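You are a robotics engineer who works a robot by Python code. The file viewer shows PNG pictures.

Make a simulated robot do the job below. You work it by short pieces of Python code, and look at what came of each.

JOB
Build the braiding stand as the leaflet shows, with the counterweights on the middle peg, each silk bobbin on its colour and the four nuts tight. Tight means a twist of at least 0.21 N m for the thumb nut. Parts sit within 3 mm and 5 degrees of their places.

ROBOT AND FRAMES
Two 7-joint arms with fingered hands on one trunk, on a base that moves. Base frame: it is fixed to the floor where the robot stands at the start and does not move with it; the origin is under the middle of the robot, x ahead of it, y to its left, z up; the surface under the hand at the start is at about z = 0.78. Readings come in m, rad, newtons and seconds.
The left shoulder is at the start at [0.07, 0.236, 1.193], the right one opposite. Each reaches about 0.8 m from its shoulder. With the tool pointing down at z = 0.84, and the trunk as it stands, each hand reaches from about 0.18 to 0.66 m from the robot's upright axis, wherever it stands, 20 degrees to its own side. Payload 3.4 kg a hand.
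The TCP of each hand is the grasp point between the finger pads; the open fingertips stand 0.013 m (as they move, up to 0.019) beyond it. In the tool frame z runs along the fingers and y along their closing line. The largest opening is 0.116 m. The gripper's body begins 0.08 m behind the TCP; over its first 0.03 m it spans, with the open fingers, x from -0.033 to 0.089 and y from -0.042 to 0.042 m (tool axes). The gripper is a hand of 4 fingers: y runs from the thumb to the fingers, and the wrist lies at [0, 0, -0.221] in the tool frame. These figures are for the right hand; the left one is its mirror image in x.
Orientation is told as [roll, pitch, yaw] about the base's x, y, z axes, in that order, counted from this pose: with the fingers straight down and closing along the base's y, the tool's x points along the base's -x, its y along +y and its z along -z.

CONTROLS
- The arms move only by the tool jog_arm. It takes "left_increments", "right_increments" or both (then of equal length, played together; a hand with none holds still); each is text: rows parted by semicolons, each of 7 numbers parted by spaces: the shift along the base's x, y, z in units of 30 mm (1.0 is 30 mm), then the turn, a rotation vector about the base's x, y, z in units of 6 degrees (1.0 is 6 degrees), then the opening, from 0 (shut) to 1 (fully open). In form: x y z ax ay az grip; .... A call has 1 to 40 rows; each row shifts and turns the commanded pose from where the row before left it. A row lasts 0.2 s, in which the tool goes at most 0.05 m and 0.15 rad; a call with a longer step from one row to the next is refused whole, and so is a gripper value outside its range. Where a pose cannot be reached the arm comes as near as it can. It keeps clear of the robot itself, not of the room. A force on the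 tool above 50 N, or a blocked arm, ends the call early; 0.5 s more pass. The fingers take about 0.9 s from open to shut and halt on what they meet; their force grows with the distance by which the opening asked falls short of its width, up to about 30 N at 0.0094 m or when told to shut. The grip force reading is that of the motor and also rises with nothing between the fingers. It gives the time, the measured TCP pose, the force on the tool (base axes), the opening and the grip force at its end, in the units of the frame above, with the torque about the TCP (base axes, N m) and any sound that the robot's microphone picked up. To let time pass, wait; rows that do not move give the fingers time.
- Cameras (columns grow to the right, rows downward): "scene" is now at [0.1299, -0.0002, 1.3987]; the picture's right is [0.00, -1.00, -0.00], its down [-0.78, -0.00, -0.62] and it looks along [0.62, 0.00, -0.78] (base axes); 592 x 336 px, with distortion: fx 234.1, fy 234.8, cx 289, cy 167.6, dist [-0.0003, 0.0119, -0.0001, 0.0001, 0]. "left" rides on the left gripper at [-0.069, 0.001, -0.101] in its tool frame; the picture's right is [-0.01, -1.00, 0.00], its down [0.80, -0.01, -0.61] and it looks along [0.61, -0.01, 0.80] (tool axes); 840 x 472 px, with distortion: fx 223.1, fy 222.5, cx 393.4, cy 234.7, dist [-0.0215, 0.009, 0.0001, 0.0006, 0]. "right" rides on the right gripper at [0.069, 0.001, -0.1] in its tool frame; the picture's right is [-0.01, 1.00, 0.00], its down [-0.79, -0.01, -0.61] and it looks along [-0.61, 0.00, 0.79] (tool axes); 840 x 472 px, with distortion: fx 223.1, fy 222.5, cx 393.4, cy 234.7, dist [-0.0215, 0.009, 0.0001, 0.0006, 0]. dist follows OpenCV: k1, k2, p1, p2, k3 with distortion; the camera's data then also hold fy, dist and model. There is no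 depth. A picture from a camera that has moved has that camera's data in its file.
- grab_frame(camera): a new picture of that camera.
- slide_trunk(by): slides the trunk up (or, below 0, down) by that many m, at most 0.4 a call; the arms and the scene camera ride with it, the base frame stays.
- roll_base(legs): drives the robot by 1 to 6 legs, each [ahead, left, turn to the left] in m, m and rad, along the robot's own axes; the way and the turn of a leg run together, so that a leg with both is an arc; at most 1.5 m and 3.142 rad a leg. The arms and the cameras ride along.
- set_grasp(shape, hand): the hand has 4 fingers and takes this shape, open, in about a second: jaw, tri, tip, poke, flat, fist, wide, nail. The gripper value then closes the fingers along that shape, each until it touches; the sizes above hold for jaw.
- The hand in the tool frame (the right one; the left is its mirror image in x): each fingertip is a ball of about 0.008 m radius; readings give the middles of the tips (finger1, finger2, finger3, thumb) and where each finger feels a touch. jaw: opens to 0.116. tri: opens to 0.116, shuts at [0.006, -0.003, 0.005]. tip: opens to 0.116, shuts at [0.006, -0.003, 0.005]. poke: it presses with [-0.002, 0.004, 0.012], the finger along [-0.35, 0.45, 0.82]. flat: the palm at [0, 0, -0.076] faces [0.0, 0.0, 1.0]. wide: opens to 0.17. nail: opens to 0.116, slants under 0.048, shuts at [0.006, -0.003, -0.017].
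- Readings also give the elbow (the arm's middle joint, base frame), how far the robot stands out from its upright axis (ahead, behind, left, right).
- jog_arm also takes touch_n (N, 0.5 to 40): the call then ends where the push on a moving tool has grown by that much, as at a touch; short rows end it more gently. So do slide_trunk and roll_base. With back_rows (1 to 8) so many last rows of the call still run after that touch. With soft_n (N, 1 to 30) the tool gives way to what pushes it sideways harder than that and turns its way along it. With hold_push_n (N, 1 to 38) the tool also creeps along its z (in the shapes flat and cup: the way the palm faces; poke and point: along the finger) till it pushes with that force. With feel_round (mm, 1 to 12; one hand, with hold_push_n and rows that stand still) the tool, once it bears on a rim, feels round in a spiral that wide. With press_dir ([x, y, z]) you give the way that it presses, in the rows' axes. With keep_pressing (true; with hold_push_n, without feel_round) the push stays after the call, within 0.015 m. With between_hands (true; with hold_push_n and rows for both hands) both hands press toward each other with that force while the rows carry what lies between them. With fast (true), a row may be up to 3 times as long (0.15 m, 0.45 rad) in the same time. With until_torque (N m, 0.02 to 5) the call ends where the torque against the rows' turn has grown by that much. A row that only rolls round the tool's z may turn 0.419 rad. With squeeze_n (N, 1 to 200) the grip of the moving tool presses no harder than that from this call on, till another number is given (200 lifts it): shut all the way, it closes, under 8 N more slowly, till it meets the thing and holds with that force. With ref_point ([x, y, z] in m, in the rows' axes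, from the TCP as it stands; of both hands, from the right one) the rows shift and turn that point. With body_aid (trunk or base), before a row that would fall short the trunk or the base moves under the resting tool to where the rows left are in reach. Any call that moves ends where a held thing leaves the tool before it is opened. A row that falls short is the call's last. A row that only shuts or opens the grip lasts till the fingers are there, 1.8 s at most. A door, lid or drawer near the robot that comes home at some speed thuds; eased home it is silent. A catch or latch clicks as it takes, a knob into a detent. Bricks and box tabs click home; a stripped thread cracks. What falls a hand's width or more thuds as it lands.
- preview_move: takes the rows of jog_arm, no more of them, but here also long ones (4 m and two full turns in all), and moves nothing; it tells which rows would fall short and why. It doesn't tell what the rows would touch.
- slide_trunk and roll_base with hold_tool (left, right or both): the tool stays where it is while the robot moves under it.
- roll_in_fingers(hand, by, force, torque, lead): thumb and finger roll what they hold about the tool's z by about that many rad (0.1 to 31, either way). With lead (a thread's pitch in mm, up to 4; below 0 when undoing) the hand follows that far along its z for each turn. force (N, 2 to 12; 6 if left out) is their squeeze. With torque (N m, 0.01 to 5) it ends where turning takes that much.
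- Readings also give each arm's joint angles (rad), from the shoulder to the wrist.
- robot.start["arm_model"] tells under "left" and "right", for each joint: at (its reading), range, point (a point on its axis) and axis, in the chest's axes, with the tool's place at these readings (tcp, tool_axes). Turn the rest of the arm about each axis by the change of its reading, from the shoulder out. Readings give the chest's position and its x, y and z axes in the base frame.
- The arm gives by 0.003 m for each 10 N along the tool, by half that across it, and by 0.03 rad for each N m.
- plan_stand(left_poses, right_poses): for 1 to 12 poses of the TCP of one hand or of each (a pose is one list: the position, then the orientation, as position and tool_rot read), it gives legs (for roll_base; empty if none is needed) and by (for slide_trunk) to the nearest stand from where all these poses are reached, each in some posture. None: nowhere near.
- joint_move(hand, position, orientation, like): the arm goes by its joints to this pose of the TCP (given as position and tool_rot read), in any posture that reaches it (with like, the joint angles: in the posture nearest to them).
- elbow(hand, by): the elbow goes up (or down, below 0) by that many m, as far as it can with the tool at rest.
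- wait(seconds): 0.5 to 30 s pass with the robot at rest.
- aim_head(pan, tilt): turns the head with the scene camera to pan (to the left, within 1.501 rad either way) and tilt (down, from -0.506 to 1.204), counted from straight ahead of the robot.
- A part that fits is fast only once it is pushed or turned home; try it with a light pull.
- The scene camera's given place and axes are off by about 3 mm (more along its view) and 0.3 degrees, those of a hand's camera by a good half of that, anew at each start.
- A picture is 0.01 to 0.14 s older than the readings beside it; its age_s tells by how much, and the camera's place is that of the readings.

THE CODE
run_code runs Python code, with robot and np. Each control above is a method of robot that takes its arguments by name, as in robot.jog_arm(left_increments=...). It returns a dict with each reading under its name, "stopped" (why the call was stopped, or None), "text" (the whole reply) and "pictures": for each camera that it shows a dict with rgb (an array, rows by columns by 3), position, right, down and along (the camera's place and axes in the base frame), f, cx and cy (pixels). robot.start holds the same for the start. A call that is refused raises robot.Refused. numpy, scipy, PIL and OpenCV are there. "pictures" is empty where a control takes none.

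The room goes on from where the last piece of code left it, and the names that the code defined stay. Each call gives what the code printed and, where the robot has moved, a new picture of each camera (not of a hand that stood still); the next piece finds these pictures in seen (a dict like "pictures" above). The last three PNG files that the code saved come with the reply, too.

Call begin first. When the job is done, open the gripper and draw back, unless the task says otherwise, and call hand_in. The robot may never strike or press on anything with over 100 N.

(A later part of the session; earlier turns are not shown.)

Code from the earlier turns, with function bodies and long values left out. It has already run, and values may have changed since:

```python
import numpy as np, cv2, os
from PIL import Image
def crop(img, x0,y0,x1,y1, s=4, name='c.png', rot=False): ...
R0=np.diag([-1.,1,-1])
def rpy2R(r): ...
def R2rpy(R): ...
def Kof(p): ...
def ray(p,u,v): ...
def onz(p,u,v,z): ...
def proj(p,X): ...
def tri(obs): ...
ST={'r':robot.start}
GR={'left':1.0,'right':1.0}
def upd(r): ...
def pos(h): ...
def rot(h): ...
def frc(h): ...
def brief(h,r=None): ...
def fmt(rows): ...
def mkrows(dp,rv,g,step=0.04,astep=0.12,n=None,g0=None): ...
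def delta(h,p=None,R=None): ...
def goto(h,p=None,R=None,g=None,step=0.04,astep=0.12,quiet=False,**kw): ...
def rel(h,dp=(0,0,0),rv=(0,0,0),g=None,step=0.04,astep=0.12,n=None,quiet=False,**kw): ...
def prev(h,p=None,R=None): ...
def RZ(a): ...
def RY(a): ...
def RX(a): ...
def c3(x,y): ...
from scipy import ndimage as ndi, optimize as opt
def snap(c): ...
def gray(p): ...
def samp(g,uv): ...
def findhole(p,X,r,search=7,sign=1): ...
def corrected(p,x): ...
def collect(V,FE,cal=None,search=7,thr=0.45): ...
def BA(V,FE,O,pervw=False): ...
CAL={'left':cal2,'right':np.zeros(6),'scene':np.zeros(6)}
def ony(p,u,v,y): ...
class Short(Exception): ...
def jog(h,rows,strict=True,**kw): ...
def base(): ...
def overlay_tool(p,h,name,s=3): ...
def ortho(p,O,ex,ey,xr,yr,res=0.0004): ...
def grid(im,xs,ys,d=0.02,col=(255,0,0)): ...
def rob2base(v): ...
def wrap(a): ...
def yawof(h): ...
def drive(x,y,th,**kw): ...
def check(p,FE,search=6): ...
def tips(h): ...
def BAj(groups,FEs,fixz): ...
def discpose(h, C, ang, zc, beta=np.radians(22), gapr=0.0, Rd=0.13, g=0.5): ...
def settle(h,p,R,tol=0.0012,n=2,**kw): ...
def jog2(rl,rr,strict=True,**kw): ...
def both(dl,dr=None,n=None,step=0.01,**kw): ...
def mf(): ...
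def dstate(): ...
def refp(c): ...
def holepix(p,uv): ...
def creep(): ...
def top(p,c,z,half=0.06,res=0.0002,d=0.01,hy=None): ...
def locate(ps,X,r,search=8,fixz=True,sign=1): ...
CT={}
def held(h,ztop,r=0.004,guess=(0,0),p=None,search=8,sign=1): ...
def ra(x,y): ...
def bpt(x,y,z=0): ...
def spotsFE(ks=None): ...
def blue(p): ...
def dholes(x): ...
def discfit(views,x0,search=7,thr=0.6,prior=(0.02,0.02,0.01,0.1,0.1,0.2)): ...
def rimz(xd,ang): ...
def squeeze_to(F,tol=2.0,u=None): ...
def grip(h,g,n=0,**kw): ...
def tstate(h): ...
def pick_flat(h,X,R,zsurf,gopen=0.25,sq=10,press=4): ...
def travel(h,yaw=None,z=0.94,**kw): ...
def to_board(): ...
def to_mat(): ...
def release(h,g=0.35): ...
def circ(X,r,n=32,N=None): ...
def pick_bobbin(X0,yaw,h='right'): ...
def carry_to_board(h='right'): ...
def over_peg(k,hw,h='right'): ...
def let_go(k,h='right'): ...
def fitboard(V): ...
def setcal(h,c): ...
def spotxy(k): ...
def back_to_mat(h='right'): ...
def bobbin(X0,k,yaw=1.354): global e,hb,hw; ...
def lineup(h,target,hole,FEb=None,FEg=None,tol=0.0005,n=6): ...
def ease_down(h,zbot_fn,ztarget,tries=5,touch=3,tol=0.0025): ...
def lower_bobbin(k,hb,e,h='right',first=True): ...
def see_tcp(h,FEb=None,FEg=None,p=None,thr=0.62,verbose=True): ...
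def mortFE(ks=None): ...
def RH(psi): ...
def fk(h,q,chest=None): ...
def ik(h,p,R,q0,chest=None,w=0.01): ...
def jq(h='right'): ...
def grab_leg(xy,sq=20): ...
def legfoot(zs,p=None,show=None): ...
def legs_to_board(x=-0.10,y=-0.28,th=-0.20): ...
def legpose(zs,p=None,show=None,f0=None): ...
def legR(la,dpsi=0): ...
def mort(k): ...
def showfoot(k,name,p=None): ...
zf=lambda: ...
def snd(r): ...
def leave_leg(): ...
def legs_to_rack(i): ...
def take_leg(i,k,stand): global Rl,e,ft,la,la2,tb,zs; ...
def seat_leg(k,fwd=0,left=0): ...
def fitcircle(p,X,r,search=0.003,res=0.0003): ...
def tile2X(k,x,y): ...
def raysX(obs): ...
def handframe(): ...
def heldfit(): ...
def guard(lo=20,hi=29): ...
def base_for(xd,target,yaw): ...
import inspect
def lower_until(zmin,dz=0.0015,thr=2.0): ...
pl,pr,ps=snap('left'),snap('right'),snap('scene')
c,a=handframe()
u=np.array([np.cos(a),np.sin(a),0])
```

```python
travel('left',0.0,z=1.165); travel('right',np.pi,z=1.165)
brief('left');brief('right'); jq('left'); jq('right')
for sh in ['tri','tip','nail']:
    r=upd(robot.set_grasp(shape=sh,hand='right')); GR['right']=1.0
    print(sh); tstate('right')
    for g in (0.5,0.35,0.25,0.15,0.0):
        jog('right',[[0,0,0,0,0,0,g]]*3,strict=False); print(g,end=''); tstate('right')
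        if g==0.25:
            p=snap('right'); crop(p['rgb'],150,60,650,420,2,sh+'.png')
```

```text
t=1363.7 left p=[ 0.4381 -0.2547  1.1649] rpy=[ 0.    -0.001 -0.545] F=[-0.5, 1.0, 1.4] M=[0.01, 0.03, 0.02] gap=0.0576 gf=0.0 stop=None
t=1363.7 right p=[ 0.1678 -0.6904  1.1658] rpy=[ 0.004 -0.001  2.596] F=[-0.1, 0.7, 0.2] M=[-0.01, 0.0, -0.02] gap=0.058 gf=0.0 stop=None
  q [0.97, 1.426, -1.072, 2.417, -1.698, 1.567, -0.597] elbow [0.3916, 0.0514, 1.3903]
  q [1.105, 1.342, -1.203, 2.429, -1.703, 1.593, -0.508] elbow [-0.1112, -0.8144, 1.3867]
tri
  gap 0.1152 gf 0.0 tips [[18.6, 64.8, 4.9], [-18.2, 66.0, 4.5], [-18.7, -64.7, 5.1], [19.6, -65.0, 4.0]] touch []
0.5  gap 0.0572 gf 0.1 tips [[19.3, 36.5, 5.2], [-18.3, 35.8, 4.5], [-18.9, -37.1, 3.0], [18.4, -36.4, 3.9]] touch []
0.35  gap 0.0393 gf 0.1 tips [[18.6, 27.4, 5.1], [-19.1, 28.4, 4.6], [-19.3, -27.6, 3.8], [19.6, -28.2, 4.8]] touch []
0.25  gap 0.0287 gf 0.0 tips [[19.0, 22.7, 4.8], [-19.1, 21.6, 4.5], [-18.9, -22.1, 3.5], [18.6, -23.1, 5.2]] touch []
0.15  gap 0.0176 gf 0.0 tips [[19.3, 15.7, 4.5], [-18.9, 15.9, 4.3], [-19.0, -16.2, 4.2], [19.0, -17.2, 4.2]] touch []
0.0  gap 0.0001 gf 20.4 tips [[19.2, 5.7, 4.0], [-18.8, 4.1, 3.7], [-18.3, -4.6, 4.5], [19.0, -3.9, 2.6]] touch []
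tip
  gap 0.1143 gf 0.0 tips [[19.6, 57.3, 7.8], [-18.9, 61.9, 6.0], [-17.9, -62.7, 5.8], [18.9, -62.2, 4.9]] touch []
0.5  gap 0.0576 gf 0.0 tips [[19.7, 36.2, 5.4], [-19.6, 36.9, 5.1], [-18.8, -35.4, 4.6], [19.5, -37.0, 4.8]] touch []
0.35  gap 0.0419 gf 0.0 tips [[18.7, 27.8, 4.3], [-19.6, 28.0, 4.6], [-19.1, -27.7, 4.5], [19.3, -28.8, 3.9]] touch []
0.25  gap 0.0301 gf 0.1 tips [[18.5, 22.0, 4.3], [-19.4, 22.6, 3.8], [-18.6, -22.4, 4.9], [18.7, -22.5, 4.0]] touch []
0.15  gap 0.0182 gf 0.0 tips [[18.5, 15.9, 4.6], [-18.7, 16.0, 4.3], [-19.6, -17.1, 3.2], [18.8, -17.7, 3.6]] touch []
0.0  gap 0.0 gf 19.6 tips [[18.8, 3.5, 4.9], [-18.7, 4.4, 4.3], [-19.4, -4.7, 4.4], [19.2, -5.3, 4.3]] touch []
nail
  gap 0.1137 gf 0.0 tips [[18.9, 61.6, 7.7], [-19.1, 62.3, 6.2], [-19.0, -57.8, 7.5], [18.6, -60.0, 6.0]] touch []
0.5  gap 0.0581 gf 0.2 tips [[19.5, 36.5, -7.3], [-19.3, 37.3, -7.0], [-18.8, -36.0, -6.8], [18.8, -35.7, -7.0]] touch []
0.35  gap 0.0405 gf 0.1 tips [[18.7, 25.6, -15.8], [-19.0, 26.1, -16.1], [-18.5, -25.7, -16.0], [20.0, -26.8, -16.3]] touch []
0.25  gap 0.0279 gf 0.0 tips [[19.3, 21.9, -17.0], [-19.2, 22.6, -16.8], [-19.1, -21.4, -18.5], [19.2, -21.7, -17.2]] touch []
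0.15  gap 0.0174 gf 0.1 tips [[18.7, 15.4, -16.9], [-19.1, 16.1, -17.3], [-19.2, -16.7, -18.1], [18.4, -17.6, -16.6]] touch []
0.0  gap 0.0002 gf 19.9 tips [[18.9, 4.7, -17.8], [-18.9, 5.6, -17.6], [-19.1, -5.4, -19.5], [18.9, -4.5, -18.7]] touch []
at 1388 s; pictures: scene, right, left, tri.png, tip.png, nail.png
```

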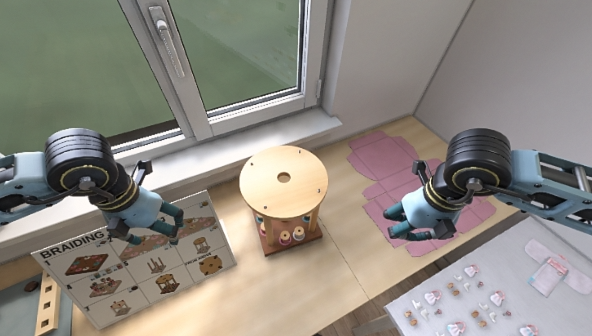

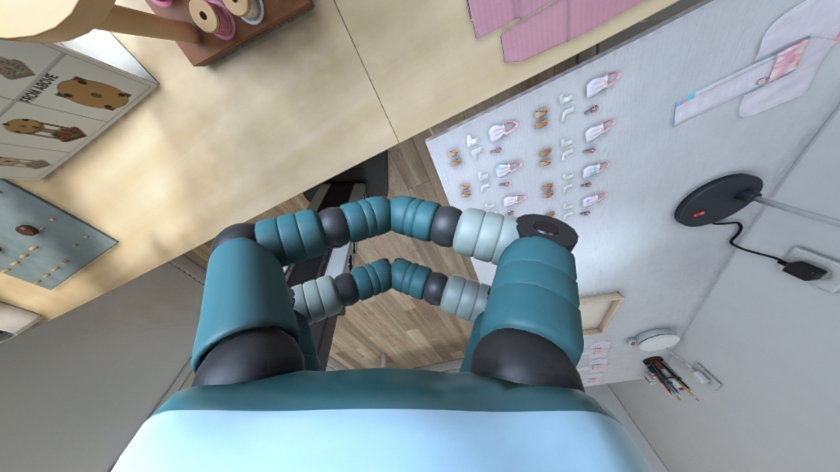

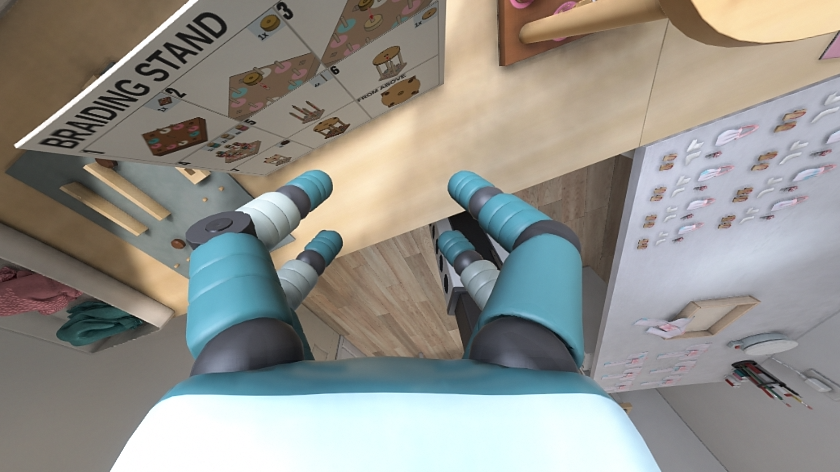

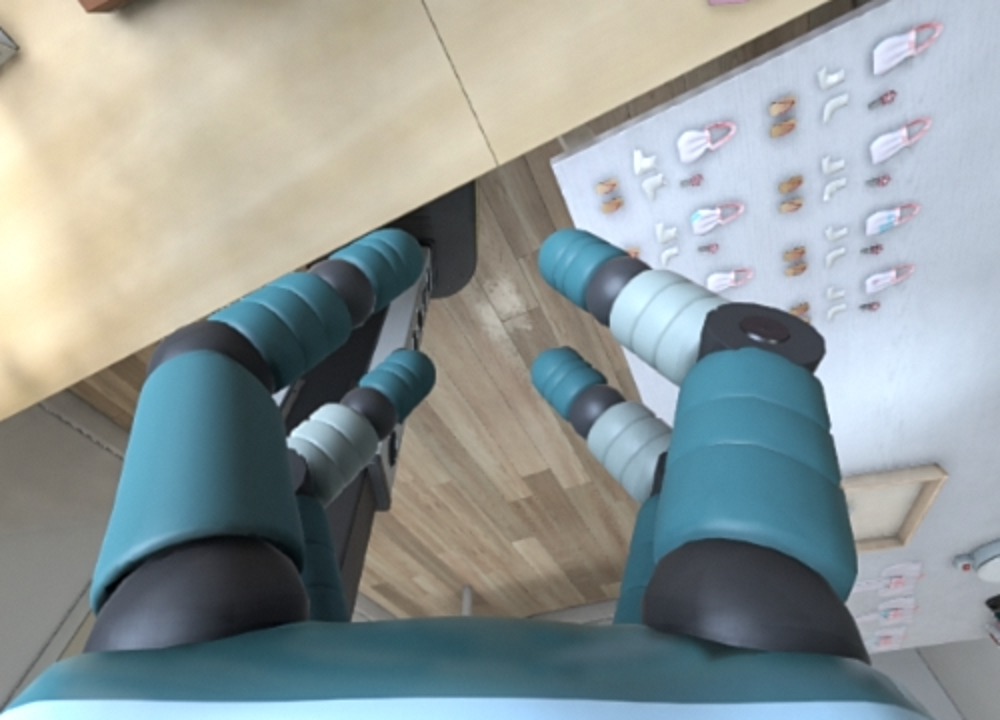

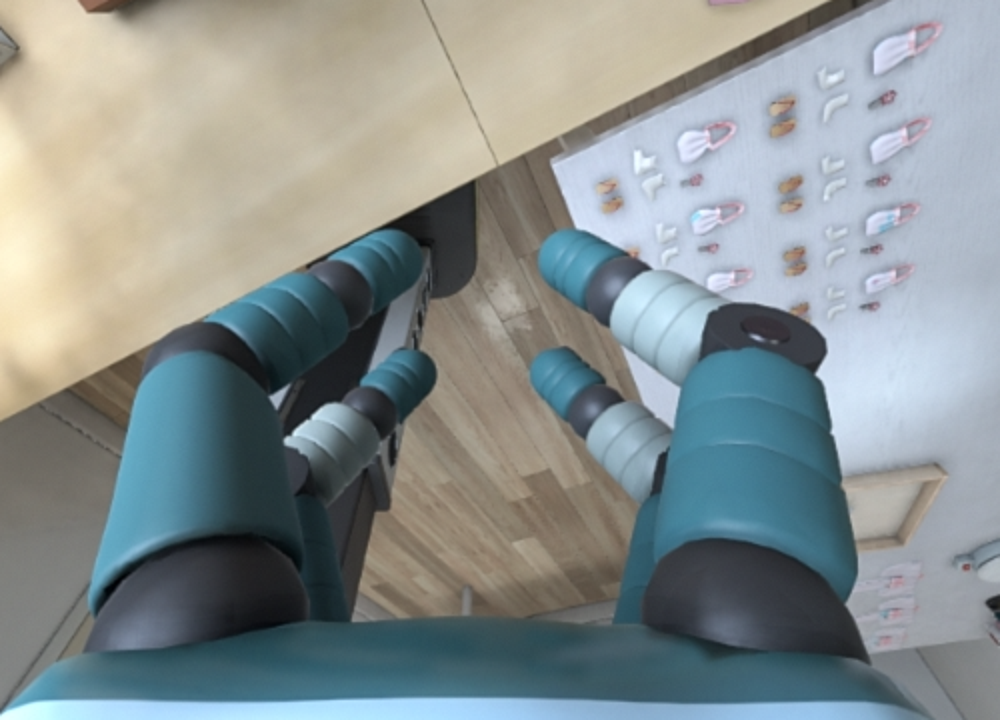

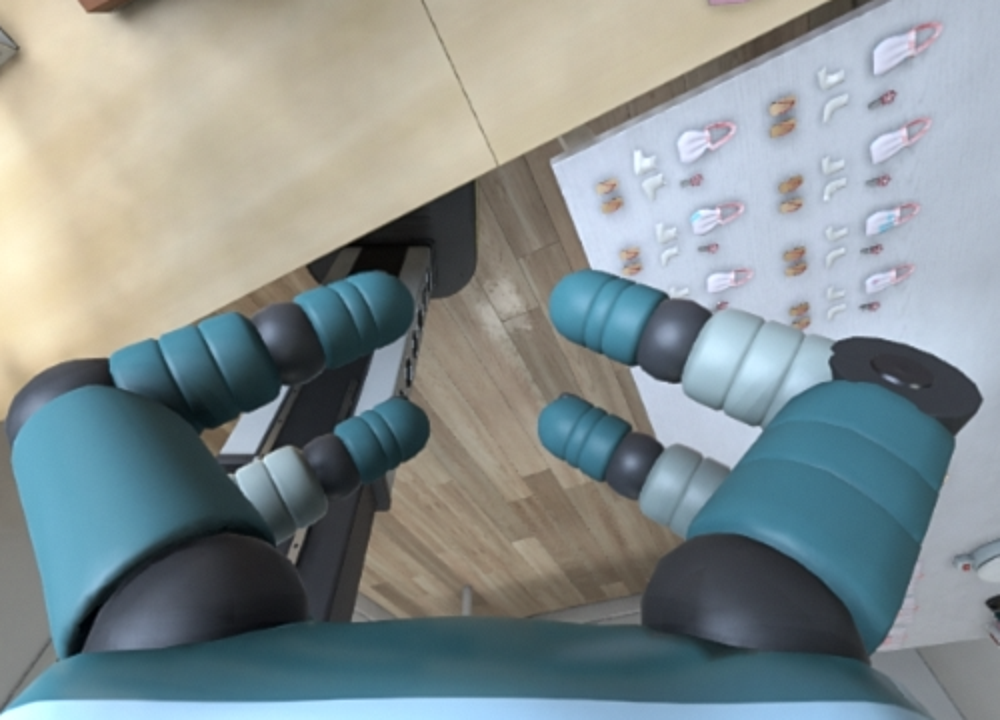

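```python
upd(robot.set_grasp(shape='jaw',hand='right')); GR['right']=1.0
jog('right',[[0,0,0,0,0,0,0.5]]*3,strict=False)
drive(0.025,-0.30,-0.09)
to_mat()
print(ST['r']['chest position'],ST['r']['trunk travel left (down, up)']); brief('right'); brief('left')
```

```text
base [ 0.0278 -0.2983 -0.103 ] stop None t 1393.0
base [ 0.0535  0.4867 -0.086 ] stop None t 1397.8
[0.0534, 0.4859, 1.4157] [-0.923, 0.017]
t=1397.8 right p=[0.3563 0.2159 1.1648] rpy=[ 0.002 -0.003  3.065] F=[-0.5, 0.2, -0.3] M=[0.04, 0.01, 0.03] gap=0.0574 gf=0.1 stop=None
t=1397.8 left p=[0.4011 0.7273 1.1659] rpy=[ 0.    -0.001 -0.079] F=[0.0, 1.1, 0.5] M=[0.04, -0.03, -0.01] gap=0.0576 gf=0.0 stop=None
at 1398 s; pictures: scene, right, left
```

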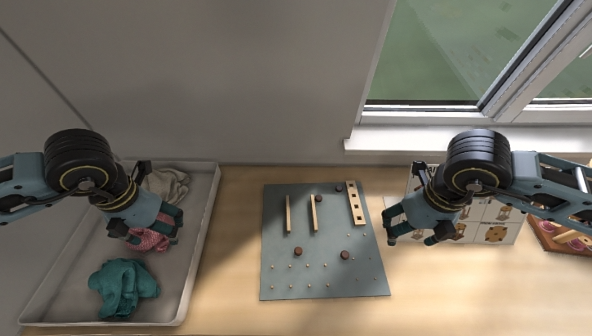

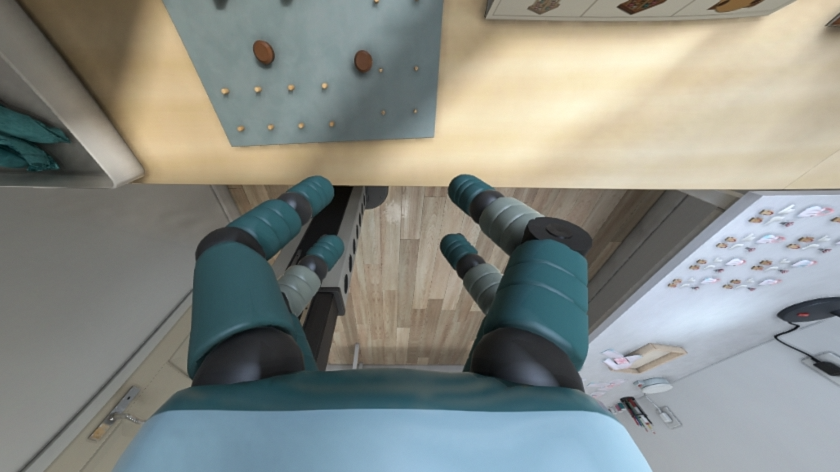

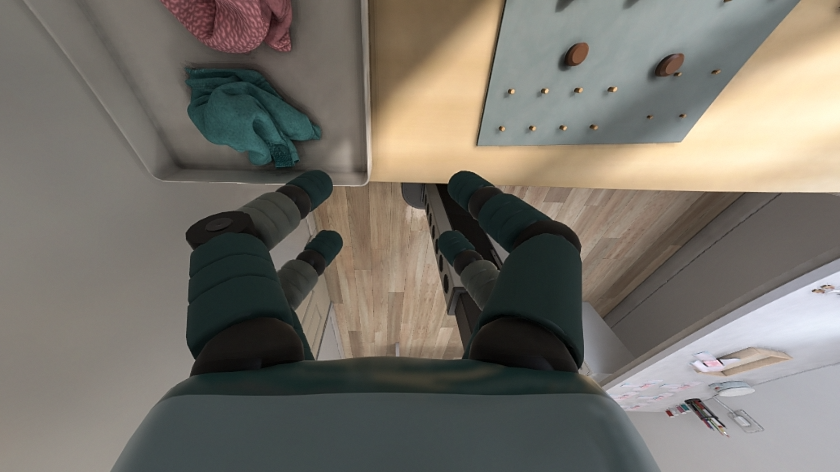

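```python
upd(robot.slide_trunk(by=-0.21)); brief('right'); brief('left')
Rr=RZ(np.pi)@R0
goto('right',[0.42,0.264,0.86],Rr,g=0.5,step=0.03)
pA=snap('right')
goto('right',[0.42,0.34,0.85],Rr,step=0.03)
pB=snap('right')
goto('right',[0.44,0.42,0.86],Rr,step=0.03)
pC=snap('right')
N1=np.array([0.435,0.264,0.80]);N2=np.array([0.465,0.42,0.80])
ims=[]
for p,X in((pA,N1),(pB,N1),(pB,N2),(pC,N2)):
    u,v=proj(corrected(p,CAL['right']),X)[0].astype(int)
    ims.append(np.array(Image.fromarray(p['rgb'][max(v-40,0):max(v-40,0)+80,u-40:u+40]).resize((560,560),Image.BICUBIC)))
Image.fromarray(np.vstack([np.hstack(ims[:2]),np.hstack(ims[2:])])).save('n.png')
top(pA,N1,0.80,half=0.05).save('t.png') if hasattr(top(pA,N1,0.80,half=0.05),'save') else Image.fromarray(top(pA,N1,0.80,half=0.05)).save('t.png')
```

```text
t=1400.8 right p=[0.3564 0.2179 0.9562] rpy=[ 0.004 -0.002  3.065] F=[-0.4, 0.2, -0.2] M=[-0.01, 0.01, 0.0] gap=0.0574 gf=0.1 stop=None
t=1400.8 left p=[0.3997 0.7285 0.9564] rpy=[ 0.    -0.003 -0.079] F=[0.3, 1.0, 0.0] M=[0.01, 0.03, -0.01] gap=0.0576 gf=0.1 stop=None
t=1403.1 right p=[0.4212 0.263  0.859 ] rpy=[ 0.    -0.004  3.139] F=[-0.7, 0.4, 0.1] M=[-0.02, 0.02, -0.01] gap=0.0574 gf=0.0 stop=None
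t=1404.4 right p=[0.4189 0.3402 0.8504] rpy=[0.001 0.002 3.139] F=[0.0, 0.6, 0.3] M=[0.03, 0.04, -0.02] gap=0.0574 gf=0.1 stop=None
t=1405.6 right p=[0.4404 0.4214 0.8608] rpy=[-0.003 -0.001 -3.135] F=[-0.3, -0.2, -0.2] M=[-0.01, 0.0, 0.03] gap=0.0574 gf=0.0 stop=None
at 1406 s; pictures: scene, right, left, n.png, t.png
```

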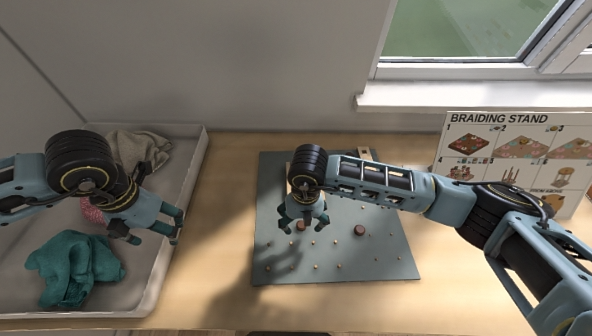

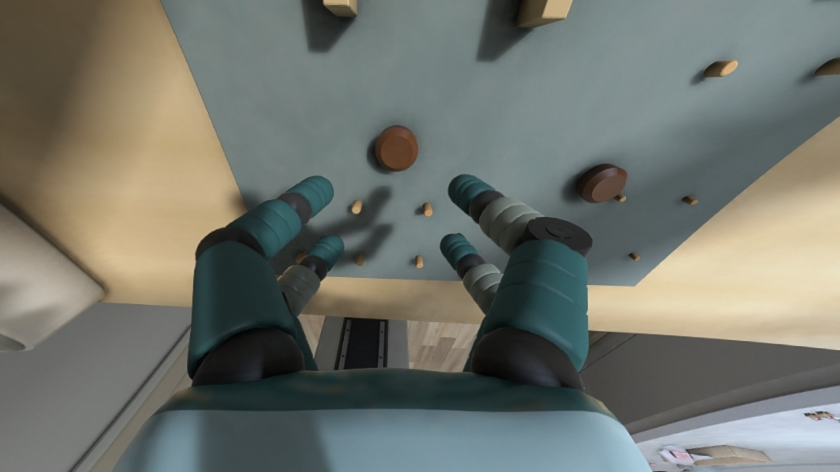

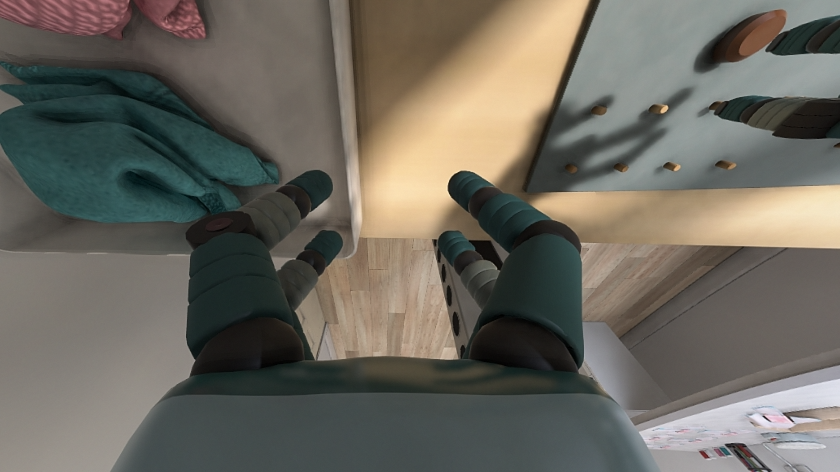

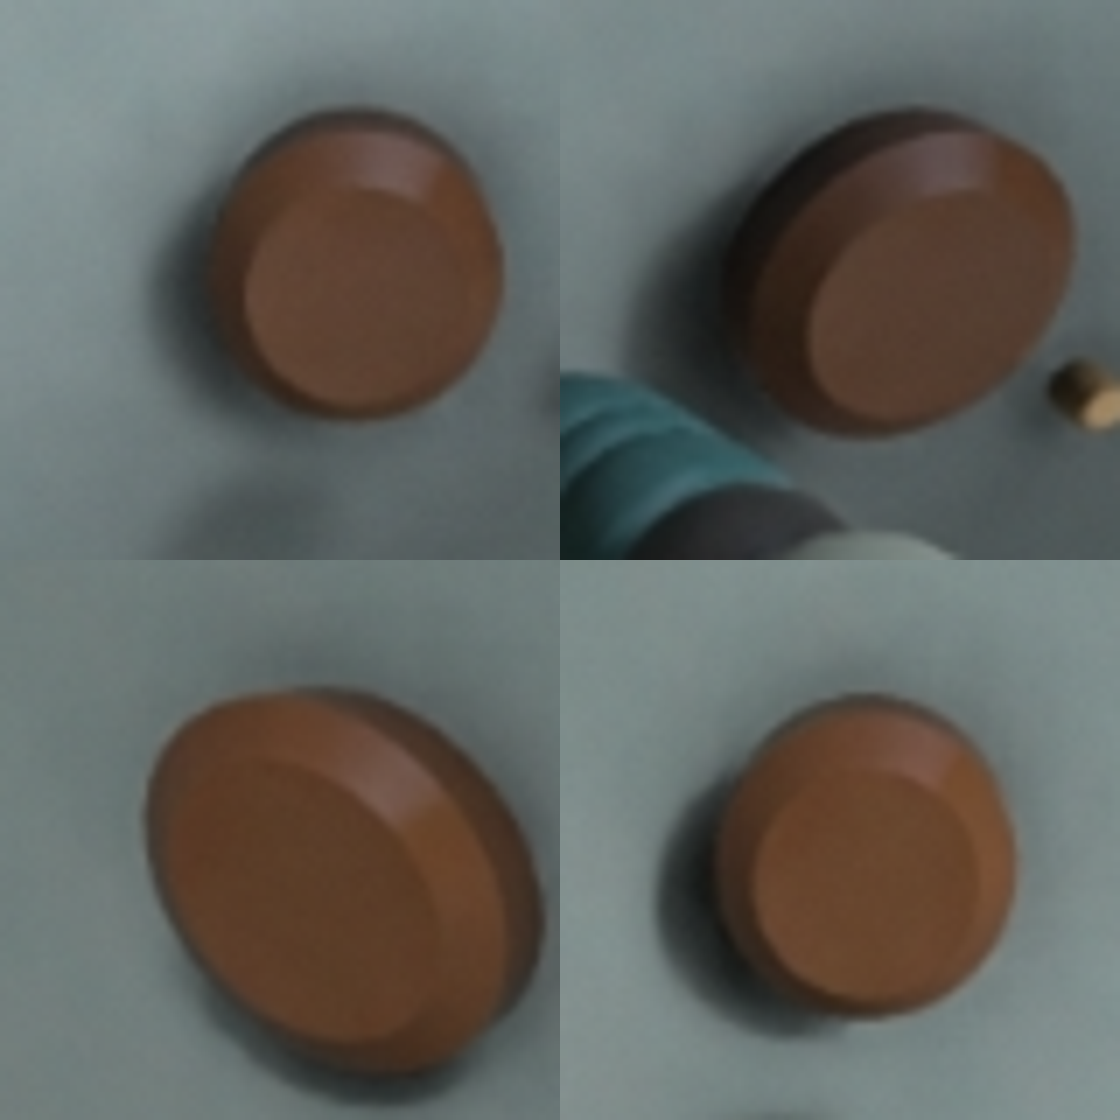

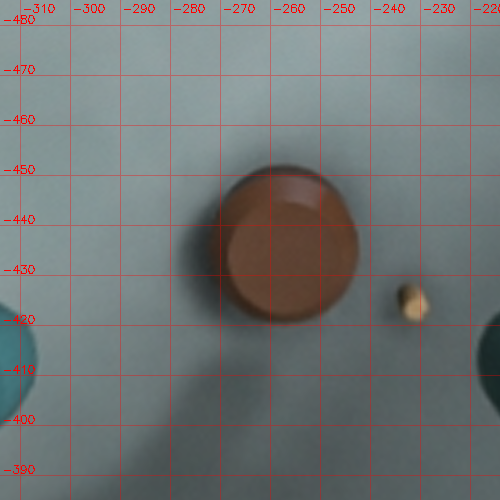

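```python
def circ_score(p,X,r,ths=None,dd=0.8):
    q=corrected(p,CAL[p['cam']])
    if 'sm' not in p: p['sm']=[ndi.gaussian_filter(p['rgb'][...,c].astype(float),0.6) for c in range(3)]
    th=np.linspace(0,2*np.pi,60,endpoint=False)
    P_=np.array(X)+r*np.c_[np.cos(th),np.sin(th),0*th]; e=proj(q,P_)
    t=np.roll(e,-1,0)-np.roll(e,1,0); n=np.stack([t[:,1],-t[:,0]],1); n/=np.linalg.norm(n,axis=1)[:,None]
    v=np.sqrt(np.sqrt(sum((samp(i,e+dd*n)-samp(i,e-dd*n))**2 for i in p['sm']))+1)
    return v
def fit3(ps,x0):
    f=lambda v:-sum(circ_score(p,v[:3],v[3]).mean() for p in ps)
    o=opt.minimize(f,x0,method='Nelder-Mead',options=dict(initial_simplex=np.array(x0)+np.vstack([np.zeros(4),np.eye(4)*5e-4]),xatol=1e-5)); return o.x,-o.fun/len(ps)
for nm,ps,X in(('N1',[pA,pB],[0.4345,0.2675]),('N2',[pB,pC],[0.465,0.42])):
    for r in(0.011,0.015):
        res=[]
        for z in np.arange(0.790,0.812,0.002):
            xy=fitcircle(ps[0 if nm=='N1' else 1],[X[0],X[1],z],r,search=0.004)[0]
            res.append(fit3(ps,[X[0]+xy[0],X[1]+xy[1],z,r]))
        res.sort(key=lambda a:-a[1]); print(nm,r,[(np.round(a,4).tolist(),round(b,2)) for a,b in res[:11:2]])
pl=snap('left'); 
u,v=proj(corrected(pl,CAL['left']),N2)[0].astype(int); crop(pl['rgb'],u-60,0,u+60,90,8,'l.png')
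```

```text
N1 0.011 [([0.4346, 0.2586, 0.7971, 0.0167], np.float64(5.06)), ([0.4345, 0.2583, 0.7964, 0.0166], np.float64(5.06)), ([0.437, 0.2619, 0.8078, 0.0142], np.float64(4.69)), ([0.4377, 0.263, 0.8099, 0.0139], np.float64(4.68)), ([0.4384, 0.2615, 0.8126, 0.0117], np.float64(3.76)), ([0.4287, 0.2674, 0.7878, 0.0126], np.float64(3.68))]
N1 0.015 [([0.4343, 0.2573, 0.7992, 0.015], np.float64(5.12)), ([0.4346, 0.2586, 0.7971, 0.0167], np.float64(5.06)), ([0.437, 0.2618, 0.8077, 0.0142], np.float64(4.69)), ([0.4393, 0.2578, 0.8092, 0.0148], np.float64(4.54)), ([0.4301, 0.2634, 0.7898, 0.0154], np.float64(3.97)), ([0.43, 0.2633, 0.7895, 0.0154], np.float64(3.97))]
N2 0.011 [([0.4631, 0.4163, 0.8058, 0.0126], np.float64(4.68)), ([0.4614, 0.4164, 0.7935, 0.0146], np.float64(4.64)), ([0.4631, 0.4163, 0.8039, 0.0132], np.float64(4.63)), ([0.4622, 0.4168, 0.8075, 0.0116], np.float64(4.46)), ([0.4622, 0.4168, 0.8075, 0.0116], np.float64(4.46)), ([0.4628, 0.4182, 0.8059, 0.0109], np.float64(4.05))]
N2 0.015 [([0.4607, 0.4194, 0.7928, 0.0168], np.float64(5.36)), ([0.4608, 0.4193, 0.7929, 0.0167], np.float64(5.35)), ([0.4611, 0.4184, 0.7934, 0.0162], np.float64(5.28)), ([0.4613, 0.4182, 0.7988, 0.0149], np.float64(5.13)), ([0.465, 0.4183, 0.8061, 0.0149], np.float64(4.29)), ([0.4651, 0.4191, 0.8069, 0.0152], np.float64(4.22))]
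at 1406 s; pictures: l.png
```

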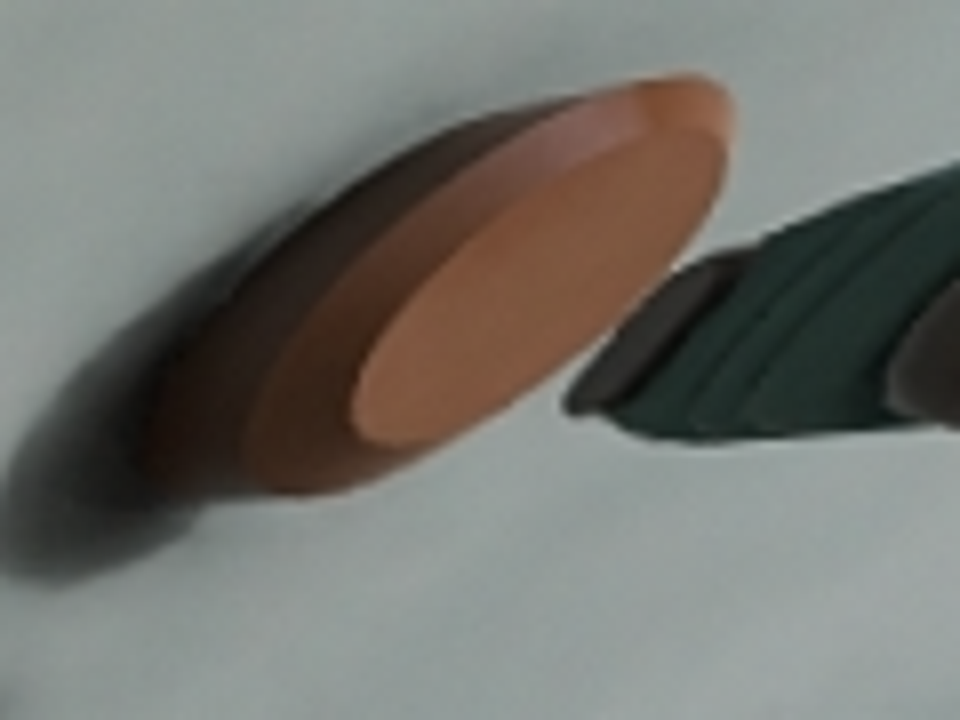

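```python
TH=np.linspace(0,2*np.pi,60,endpoint=False)
def nutscore(p,xy,m):
    r1,z1,r2,z2,z3=m; cam=np.array(p['position']); d=cam[:2]-xy; 
    face=(np.cos(TH)*d[0]+np.sin(TH)*d[1])>r2*1.2
    return circ_score(p,[*xy,z1],r1).sum()+circ_score(p,[*xy,z2],r2).sum()+circ_score(p,[*xy,z3],r2)[face].sum()*0.7
def overlay(p,xy,m,s=8,hw=45):
    q=corrected(p,CAL[p['cam']]); r1,z1,r2,z2,z3=m
    u,v=proj(q,[*xy,z2])[0].astype(int); x0=max(u-hw,0);y0=max(v-hw,0)
    im=np.array(Image.fromarray(p['rgb']).crop((x0,y0,x0+2*hw,y0+2*hw)).resize((2*hw*s,2*hw*s),Image.BICUBIC))
    for r,z,col in((r1,z1,(255,255,0)),(r2,z2,(0,255,0)),(r2,z3,(0,255,255))):
        for e in proj(q,np.c_[xy[0]+r*np.cos(TH),xy[1]+r*np.sin(TH),0*TH+z])[::2]:
            cv2.circle(im,tuple(np.round((e-[x0,y0]+0.5)*s).astype(int).tolist()),1,col,-1)
    return im
best=None
for z1 in(0.803,0.806,0.809):
  for dz in(0.003,0.005):
    x0=np.array([0.4345,0.2575,0.4613,0.418,0.011,z1,0.015,z1-dz,z1-dz-0.007])
    f=lambda v:-(nutscore(pA,v[:2],v[4:])+nutscore(pB,v[:2],v[4:])+nutscore(pB,v[2:4],v[4:])+nutscore(pC,v[2:4],v[4:]))
    o=opt.minimize(f,x0,method='Powell',options=dict(xtol=1e-3,ftol=1e-4,direc=np.eye(9)*3e-4))
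    print(np.round(o.x,4),round(o.fun))
    if best is None or o.fun<best.fun: best=o
v=best.x
Image.fromarray(np.vstack([np.hstack([overlay(pA,v[:2],v[4:]),overlay(pB,v[:2],v[4:])]),np.hstack([overlay(pB,v[2:4],v[4:]),overlay(pC,v[2:4],v[4:])])])).save('n.png')
Image.fromarray(overlay(pl,v[2:4],v[4:],hw=60)).save('l.png')
```

```text
[0.4344 0.2572 0.4614 0.418  0.0117 0.8054 0.015  0.7991 0.7902] -2644
[0.4342 0.2572 0.4613 0.4182 0.0117 0.8051 0.015  0.7988 0.7899] -2646
[0.4343 0.2572 0.4615 0.418  0.0117 0.8054 0.0149 0.7991 0.79  ] -2641
[0.4343 0.2572 0.4614 0.418  0.0117 0.8054 0.0149 0.7991 0.7901] -2644
[0.4342 0.2571 0.4613 0.4182 0.0117 0.8051 0.015  0.7988 0.7899] -2646
[0.4343 0.2571 0.4613 0.4182 0.0117 0.8051 0.015  0.7988 0.7898] -2645
at 1406 s; pictures: n.png, l.png
```

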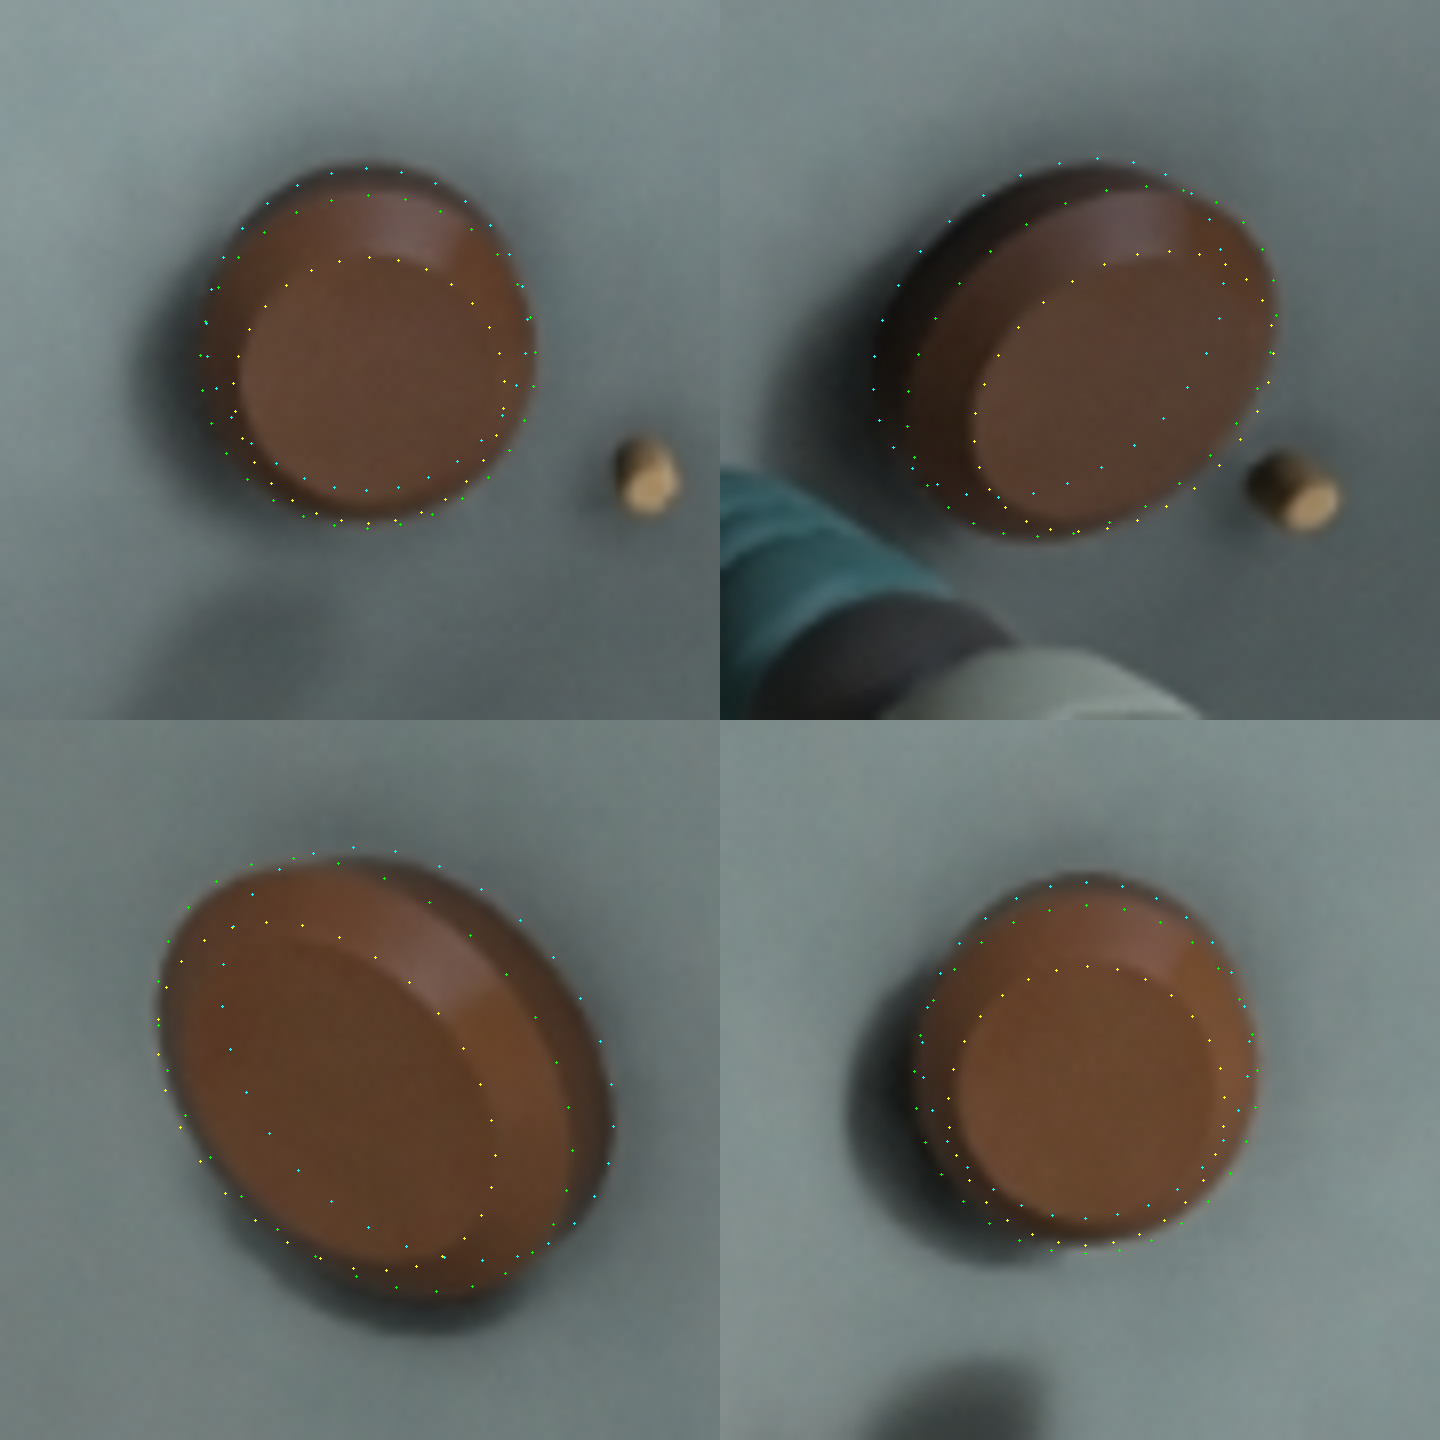

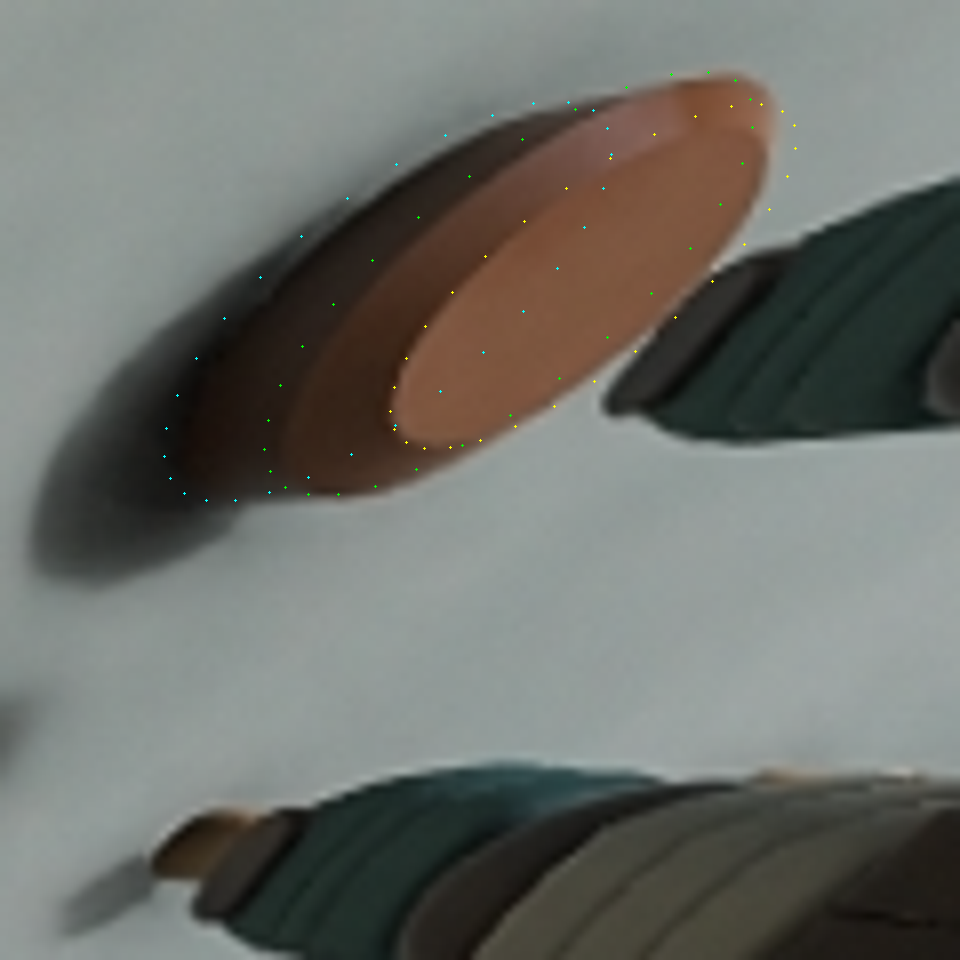

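```python
NM=np.array([0.0108,0.8048,0.015,0.7995,0.7895])
def findnut(p,xy,m=None,search=0.004):
    m=NM if m is None else m
    g=np.arange(-search,search+1e-6,0.001); xy=np.array(xy[:2],float)
    s,a,b=max((nutscore(p,xy+[a,b],m),a,b) for a in g for b in g)
    x0=xy+[a,b]; o=opt.minimize(lambda v:-nutscore(p,v,m),x0,method='Nelder-Mead',options=dict(initial_simplex=x0+np.vstack([np.zeros(2),np.eye(2)*4e-4]),xatol=1e-5))
    return o.x,-o.fun
h='right'; X=np.array([0.4613,0.4182]); R=Rr
p_=np.r_[X,0.788+0.0135]
goto(h,p_+[0,0,0.025],R,g=0.25,step=0.01,quiet=True); settle(h,p_+[0,0,0.025],R)
p=snap(h); print(findnut(p,X))
goto(h,p_+[0,0,0.003],R,step=0.003,touch_n=4,quiet=True); settle(h,np.r_[p_[:2],pos(h)[2]],R,tol=0.001)
p=snap(h); print(findnut(p,X))
rel(h,[0,0,-0.008],step=0.001,touch_n=2); tstate(h); print(mf()[1])
p=snap(h); print(findnut(p,X),pos(h)); crop(p['rgb'],280,130,500,310,5,'r.png')
```

```text
t=1407.0 right p=[0.4613 0.4181 0.8259] rpy=[-0.001  0.     3.141] F=[0.1, 0.2, 0.0] M=[0.01, 0.01, -0.04] gap=0.0284 gf=0.0 stop=None
(array([0.4612, 0.4169]), np.float64(737.8040943524139))
t=1409.1 right p=[0.4614 0.4188 0.8056] rpy=[-0.001  0.     3.141] F=[-0.4, 0.3, 0.2] M=[-0.01, -0.01, -0.02] gap=0.0282 gf=0.0 stop=None
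(array([0.4621, 0.4179]), np.float64(590.2821419759327))
t=1410.6 right p=[0.462  0.4172 0.8018] rpy=[-0.001  0.     3.141] F=[0.4, -0.9, 1.7] M=[-0.02, 0.01, 0.0] gap=0.0285 gf=0.0 stop=stopped in row 5 (right hand): the force on the tool changed by as much as was asked; the commanded pose now lies on the row's line, as far along as the tool got
  gap 0.0285 gf 0.0 tips [[19.1, 22.9, 4.9], [-18.8, 22.3, 4.8], [-18.7, -22.1, 5.2], [19.5, -22.2, 4.5]] touch [None, [-19.2, 23.6, 14.3], [-19.4, -24.1, 14.4], None]
[0.17 0.14 1.13]
(array([0.4602, 0.4178]), np.float64(612.5730514485008)) [0.4619 0.4172 0.8018]
at 1411 s; pictures: scene, right, r.png
```

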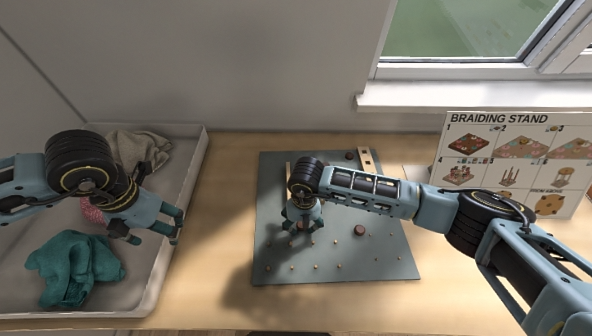

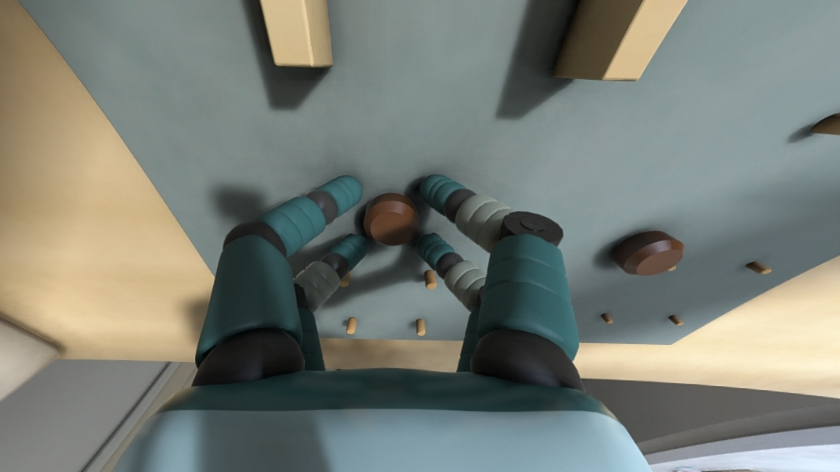

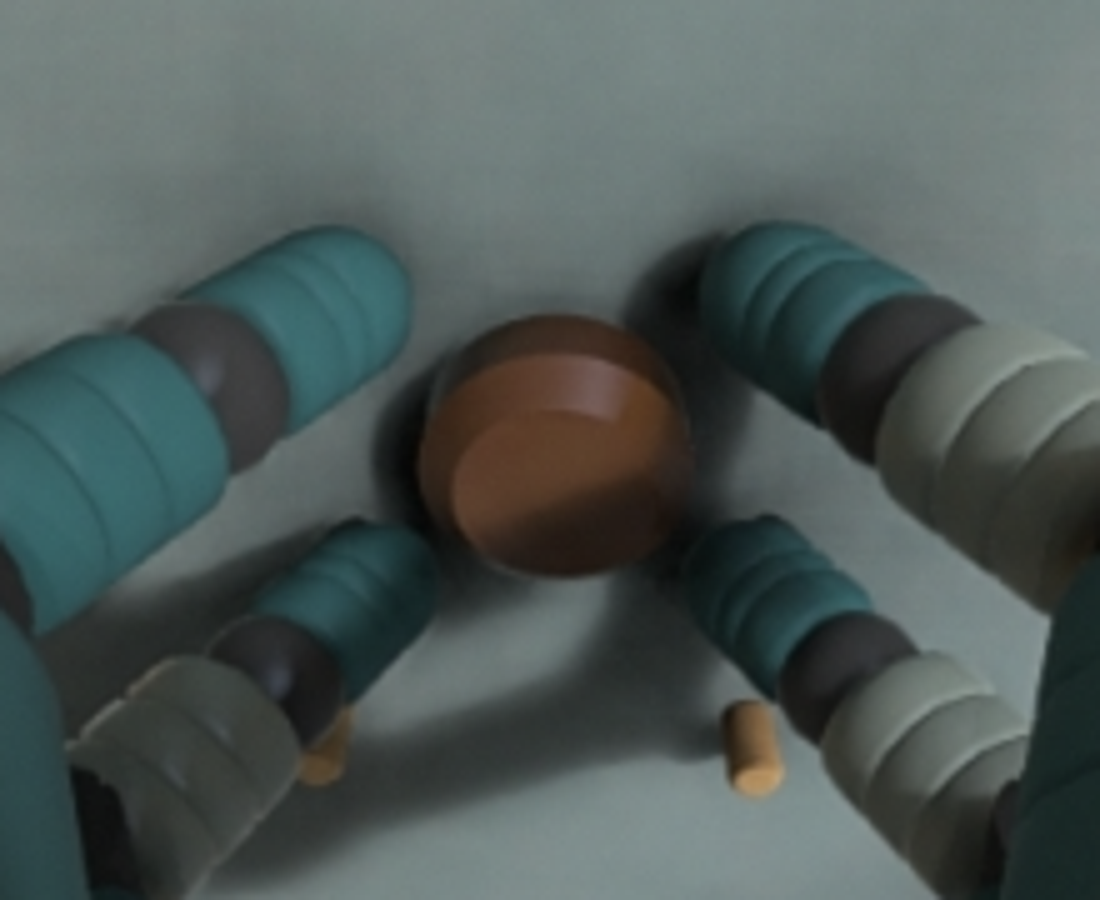

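```python
r=grip(h,0.0,n=6,squeeze_n=10,strict=False); brief(h); tstate(h)
r=jog(h,[[0,0,0,0,0,0,0]]*3,strict=False); brief(h); tstate(h)
p=snap(h); crop(p['rgb'],280,130,500,310,5,'r0.png')
rel(h,[0,0,0.02],step=0.004,strict=False); tstate(h)
p=snap(h); crop(p['rgb'],280,130,500,310,5,'r.png')
```

```text
t=1413.2 right p=[0.4617 0.4168 0.8018] rpy=[-0.001  0.001  3.141] F=[0.4, -0.3, -0.2] M=[0.02, 0.01, -0.02] gap=0.0097 gf=9.9 stop=None
  gap 0.0097 gf 9.9 tips [[18.8, 7.1, 2.4], [-19.3, 6.6, 1.7], [-19.1, -6.4, 2.1], [18.7, -9.8, 2.9]] touch [[13.9, 4.0, 2.4], [-12.9, 3.1, 2.4], [-14.4, -4.8, 1.9], [13.9, -7.1, 2.7]]
t=1413.9 right p=[0.4617 0.4168 0.8018] rpy=[-0.001  0.001  3.141] F=[0.0, 0.2, 2.0] M=[0.07, -0.01, -0.01] gap=0.0098 gf=9.8 stop=None
  gap 0.0098 gf 9.8 tips [[18.8, 7.1, 2.4], [-19.3, 6.6, 1.7], [-19.1, -6.4, 2.1], [18.7, -9.8, 2.9]] touch [[13.9, 3.6, 2.3], [-14.8, 3.0, 1.7], [-14.1, -4.9, 2.2], [14.3, -6.8, 2.8]]
t=1415.4 right p=[0.4613 0.4178 0.8218] rpy=[-0.001  0.001  3.141] F=[0.2, 0.4, 0.0] M=[0.0, 0.04, 0.0] gap=0.0098 gf=9.9 stop=None
  gap 0.0098 gf 9.9 tips [[18.8, 7.1, 2.4], [-19.3, 6.6, 1.7], [-19.1, -6.4, 2.1], [19.1, -10.2, 2.4]] touch [[14.0, 4.5, 2.9], [-13.9, 3.8, 2.2], [-15.4, -4.4, 1.8], [14.2, -6.7, 2.3]]
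at 1415 s; pictures: scene, right, r0.png, r.png
```

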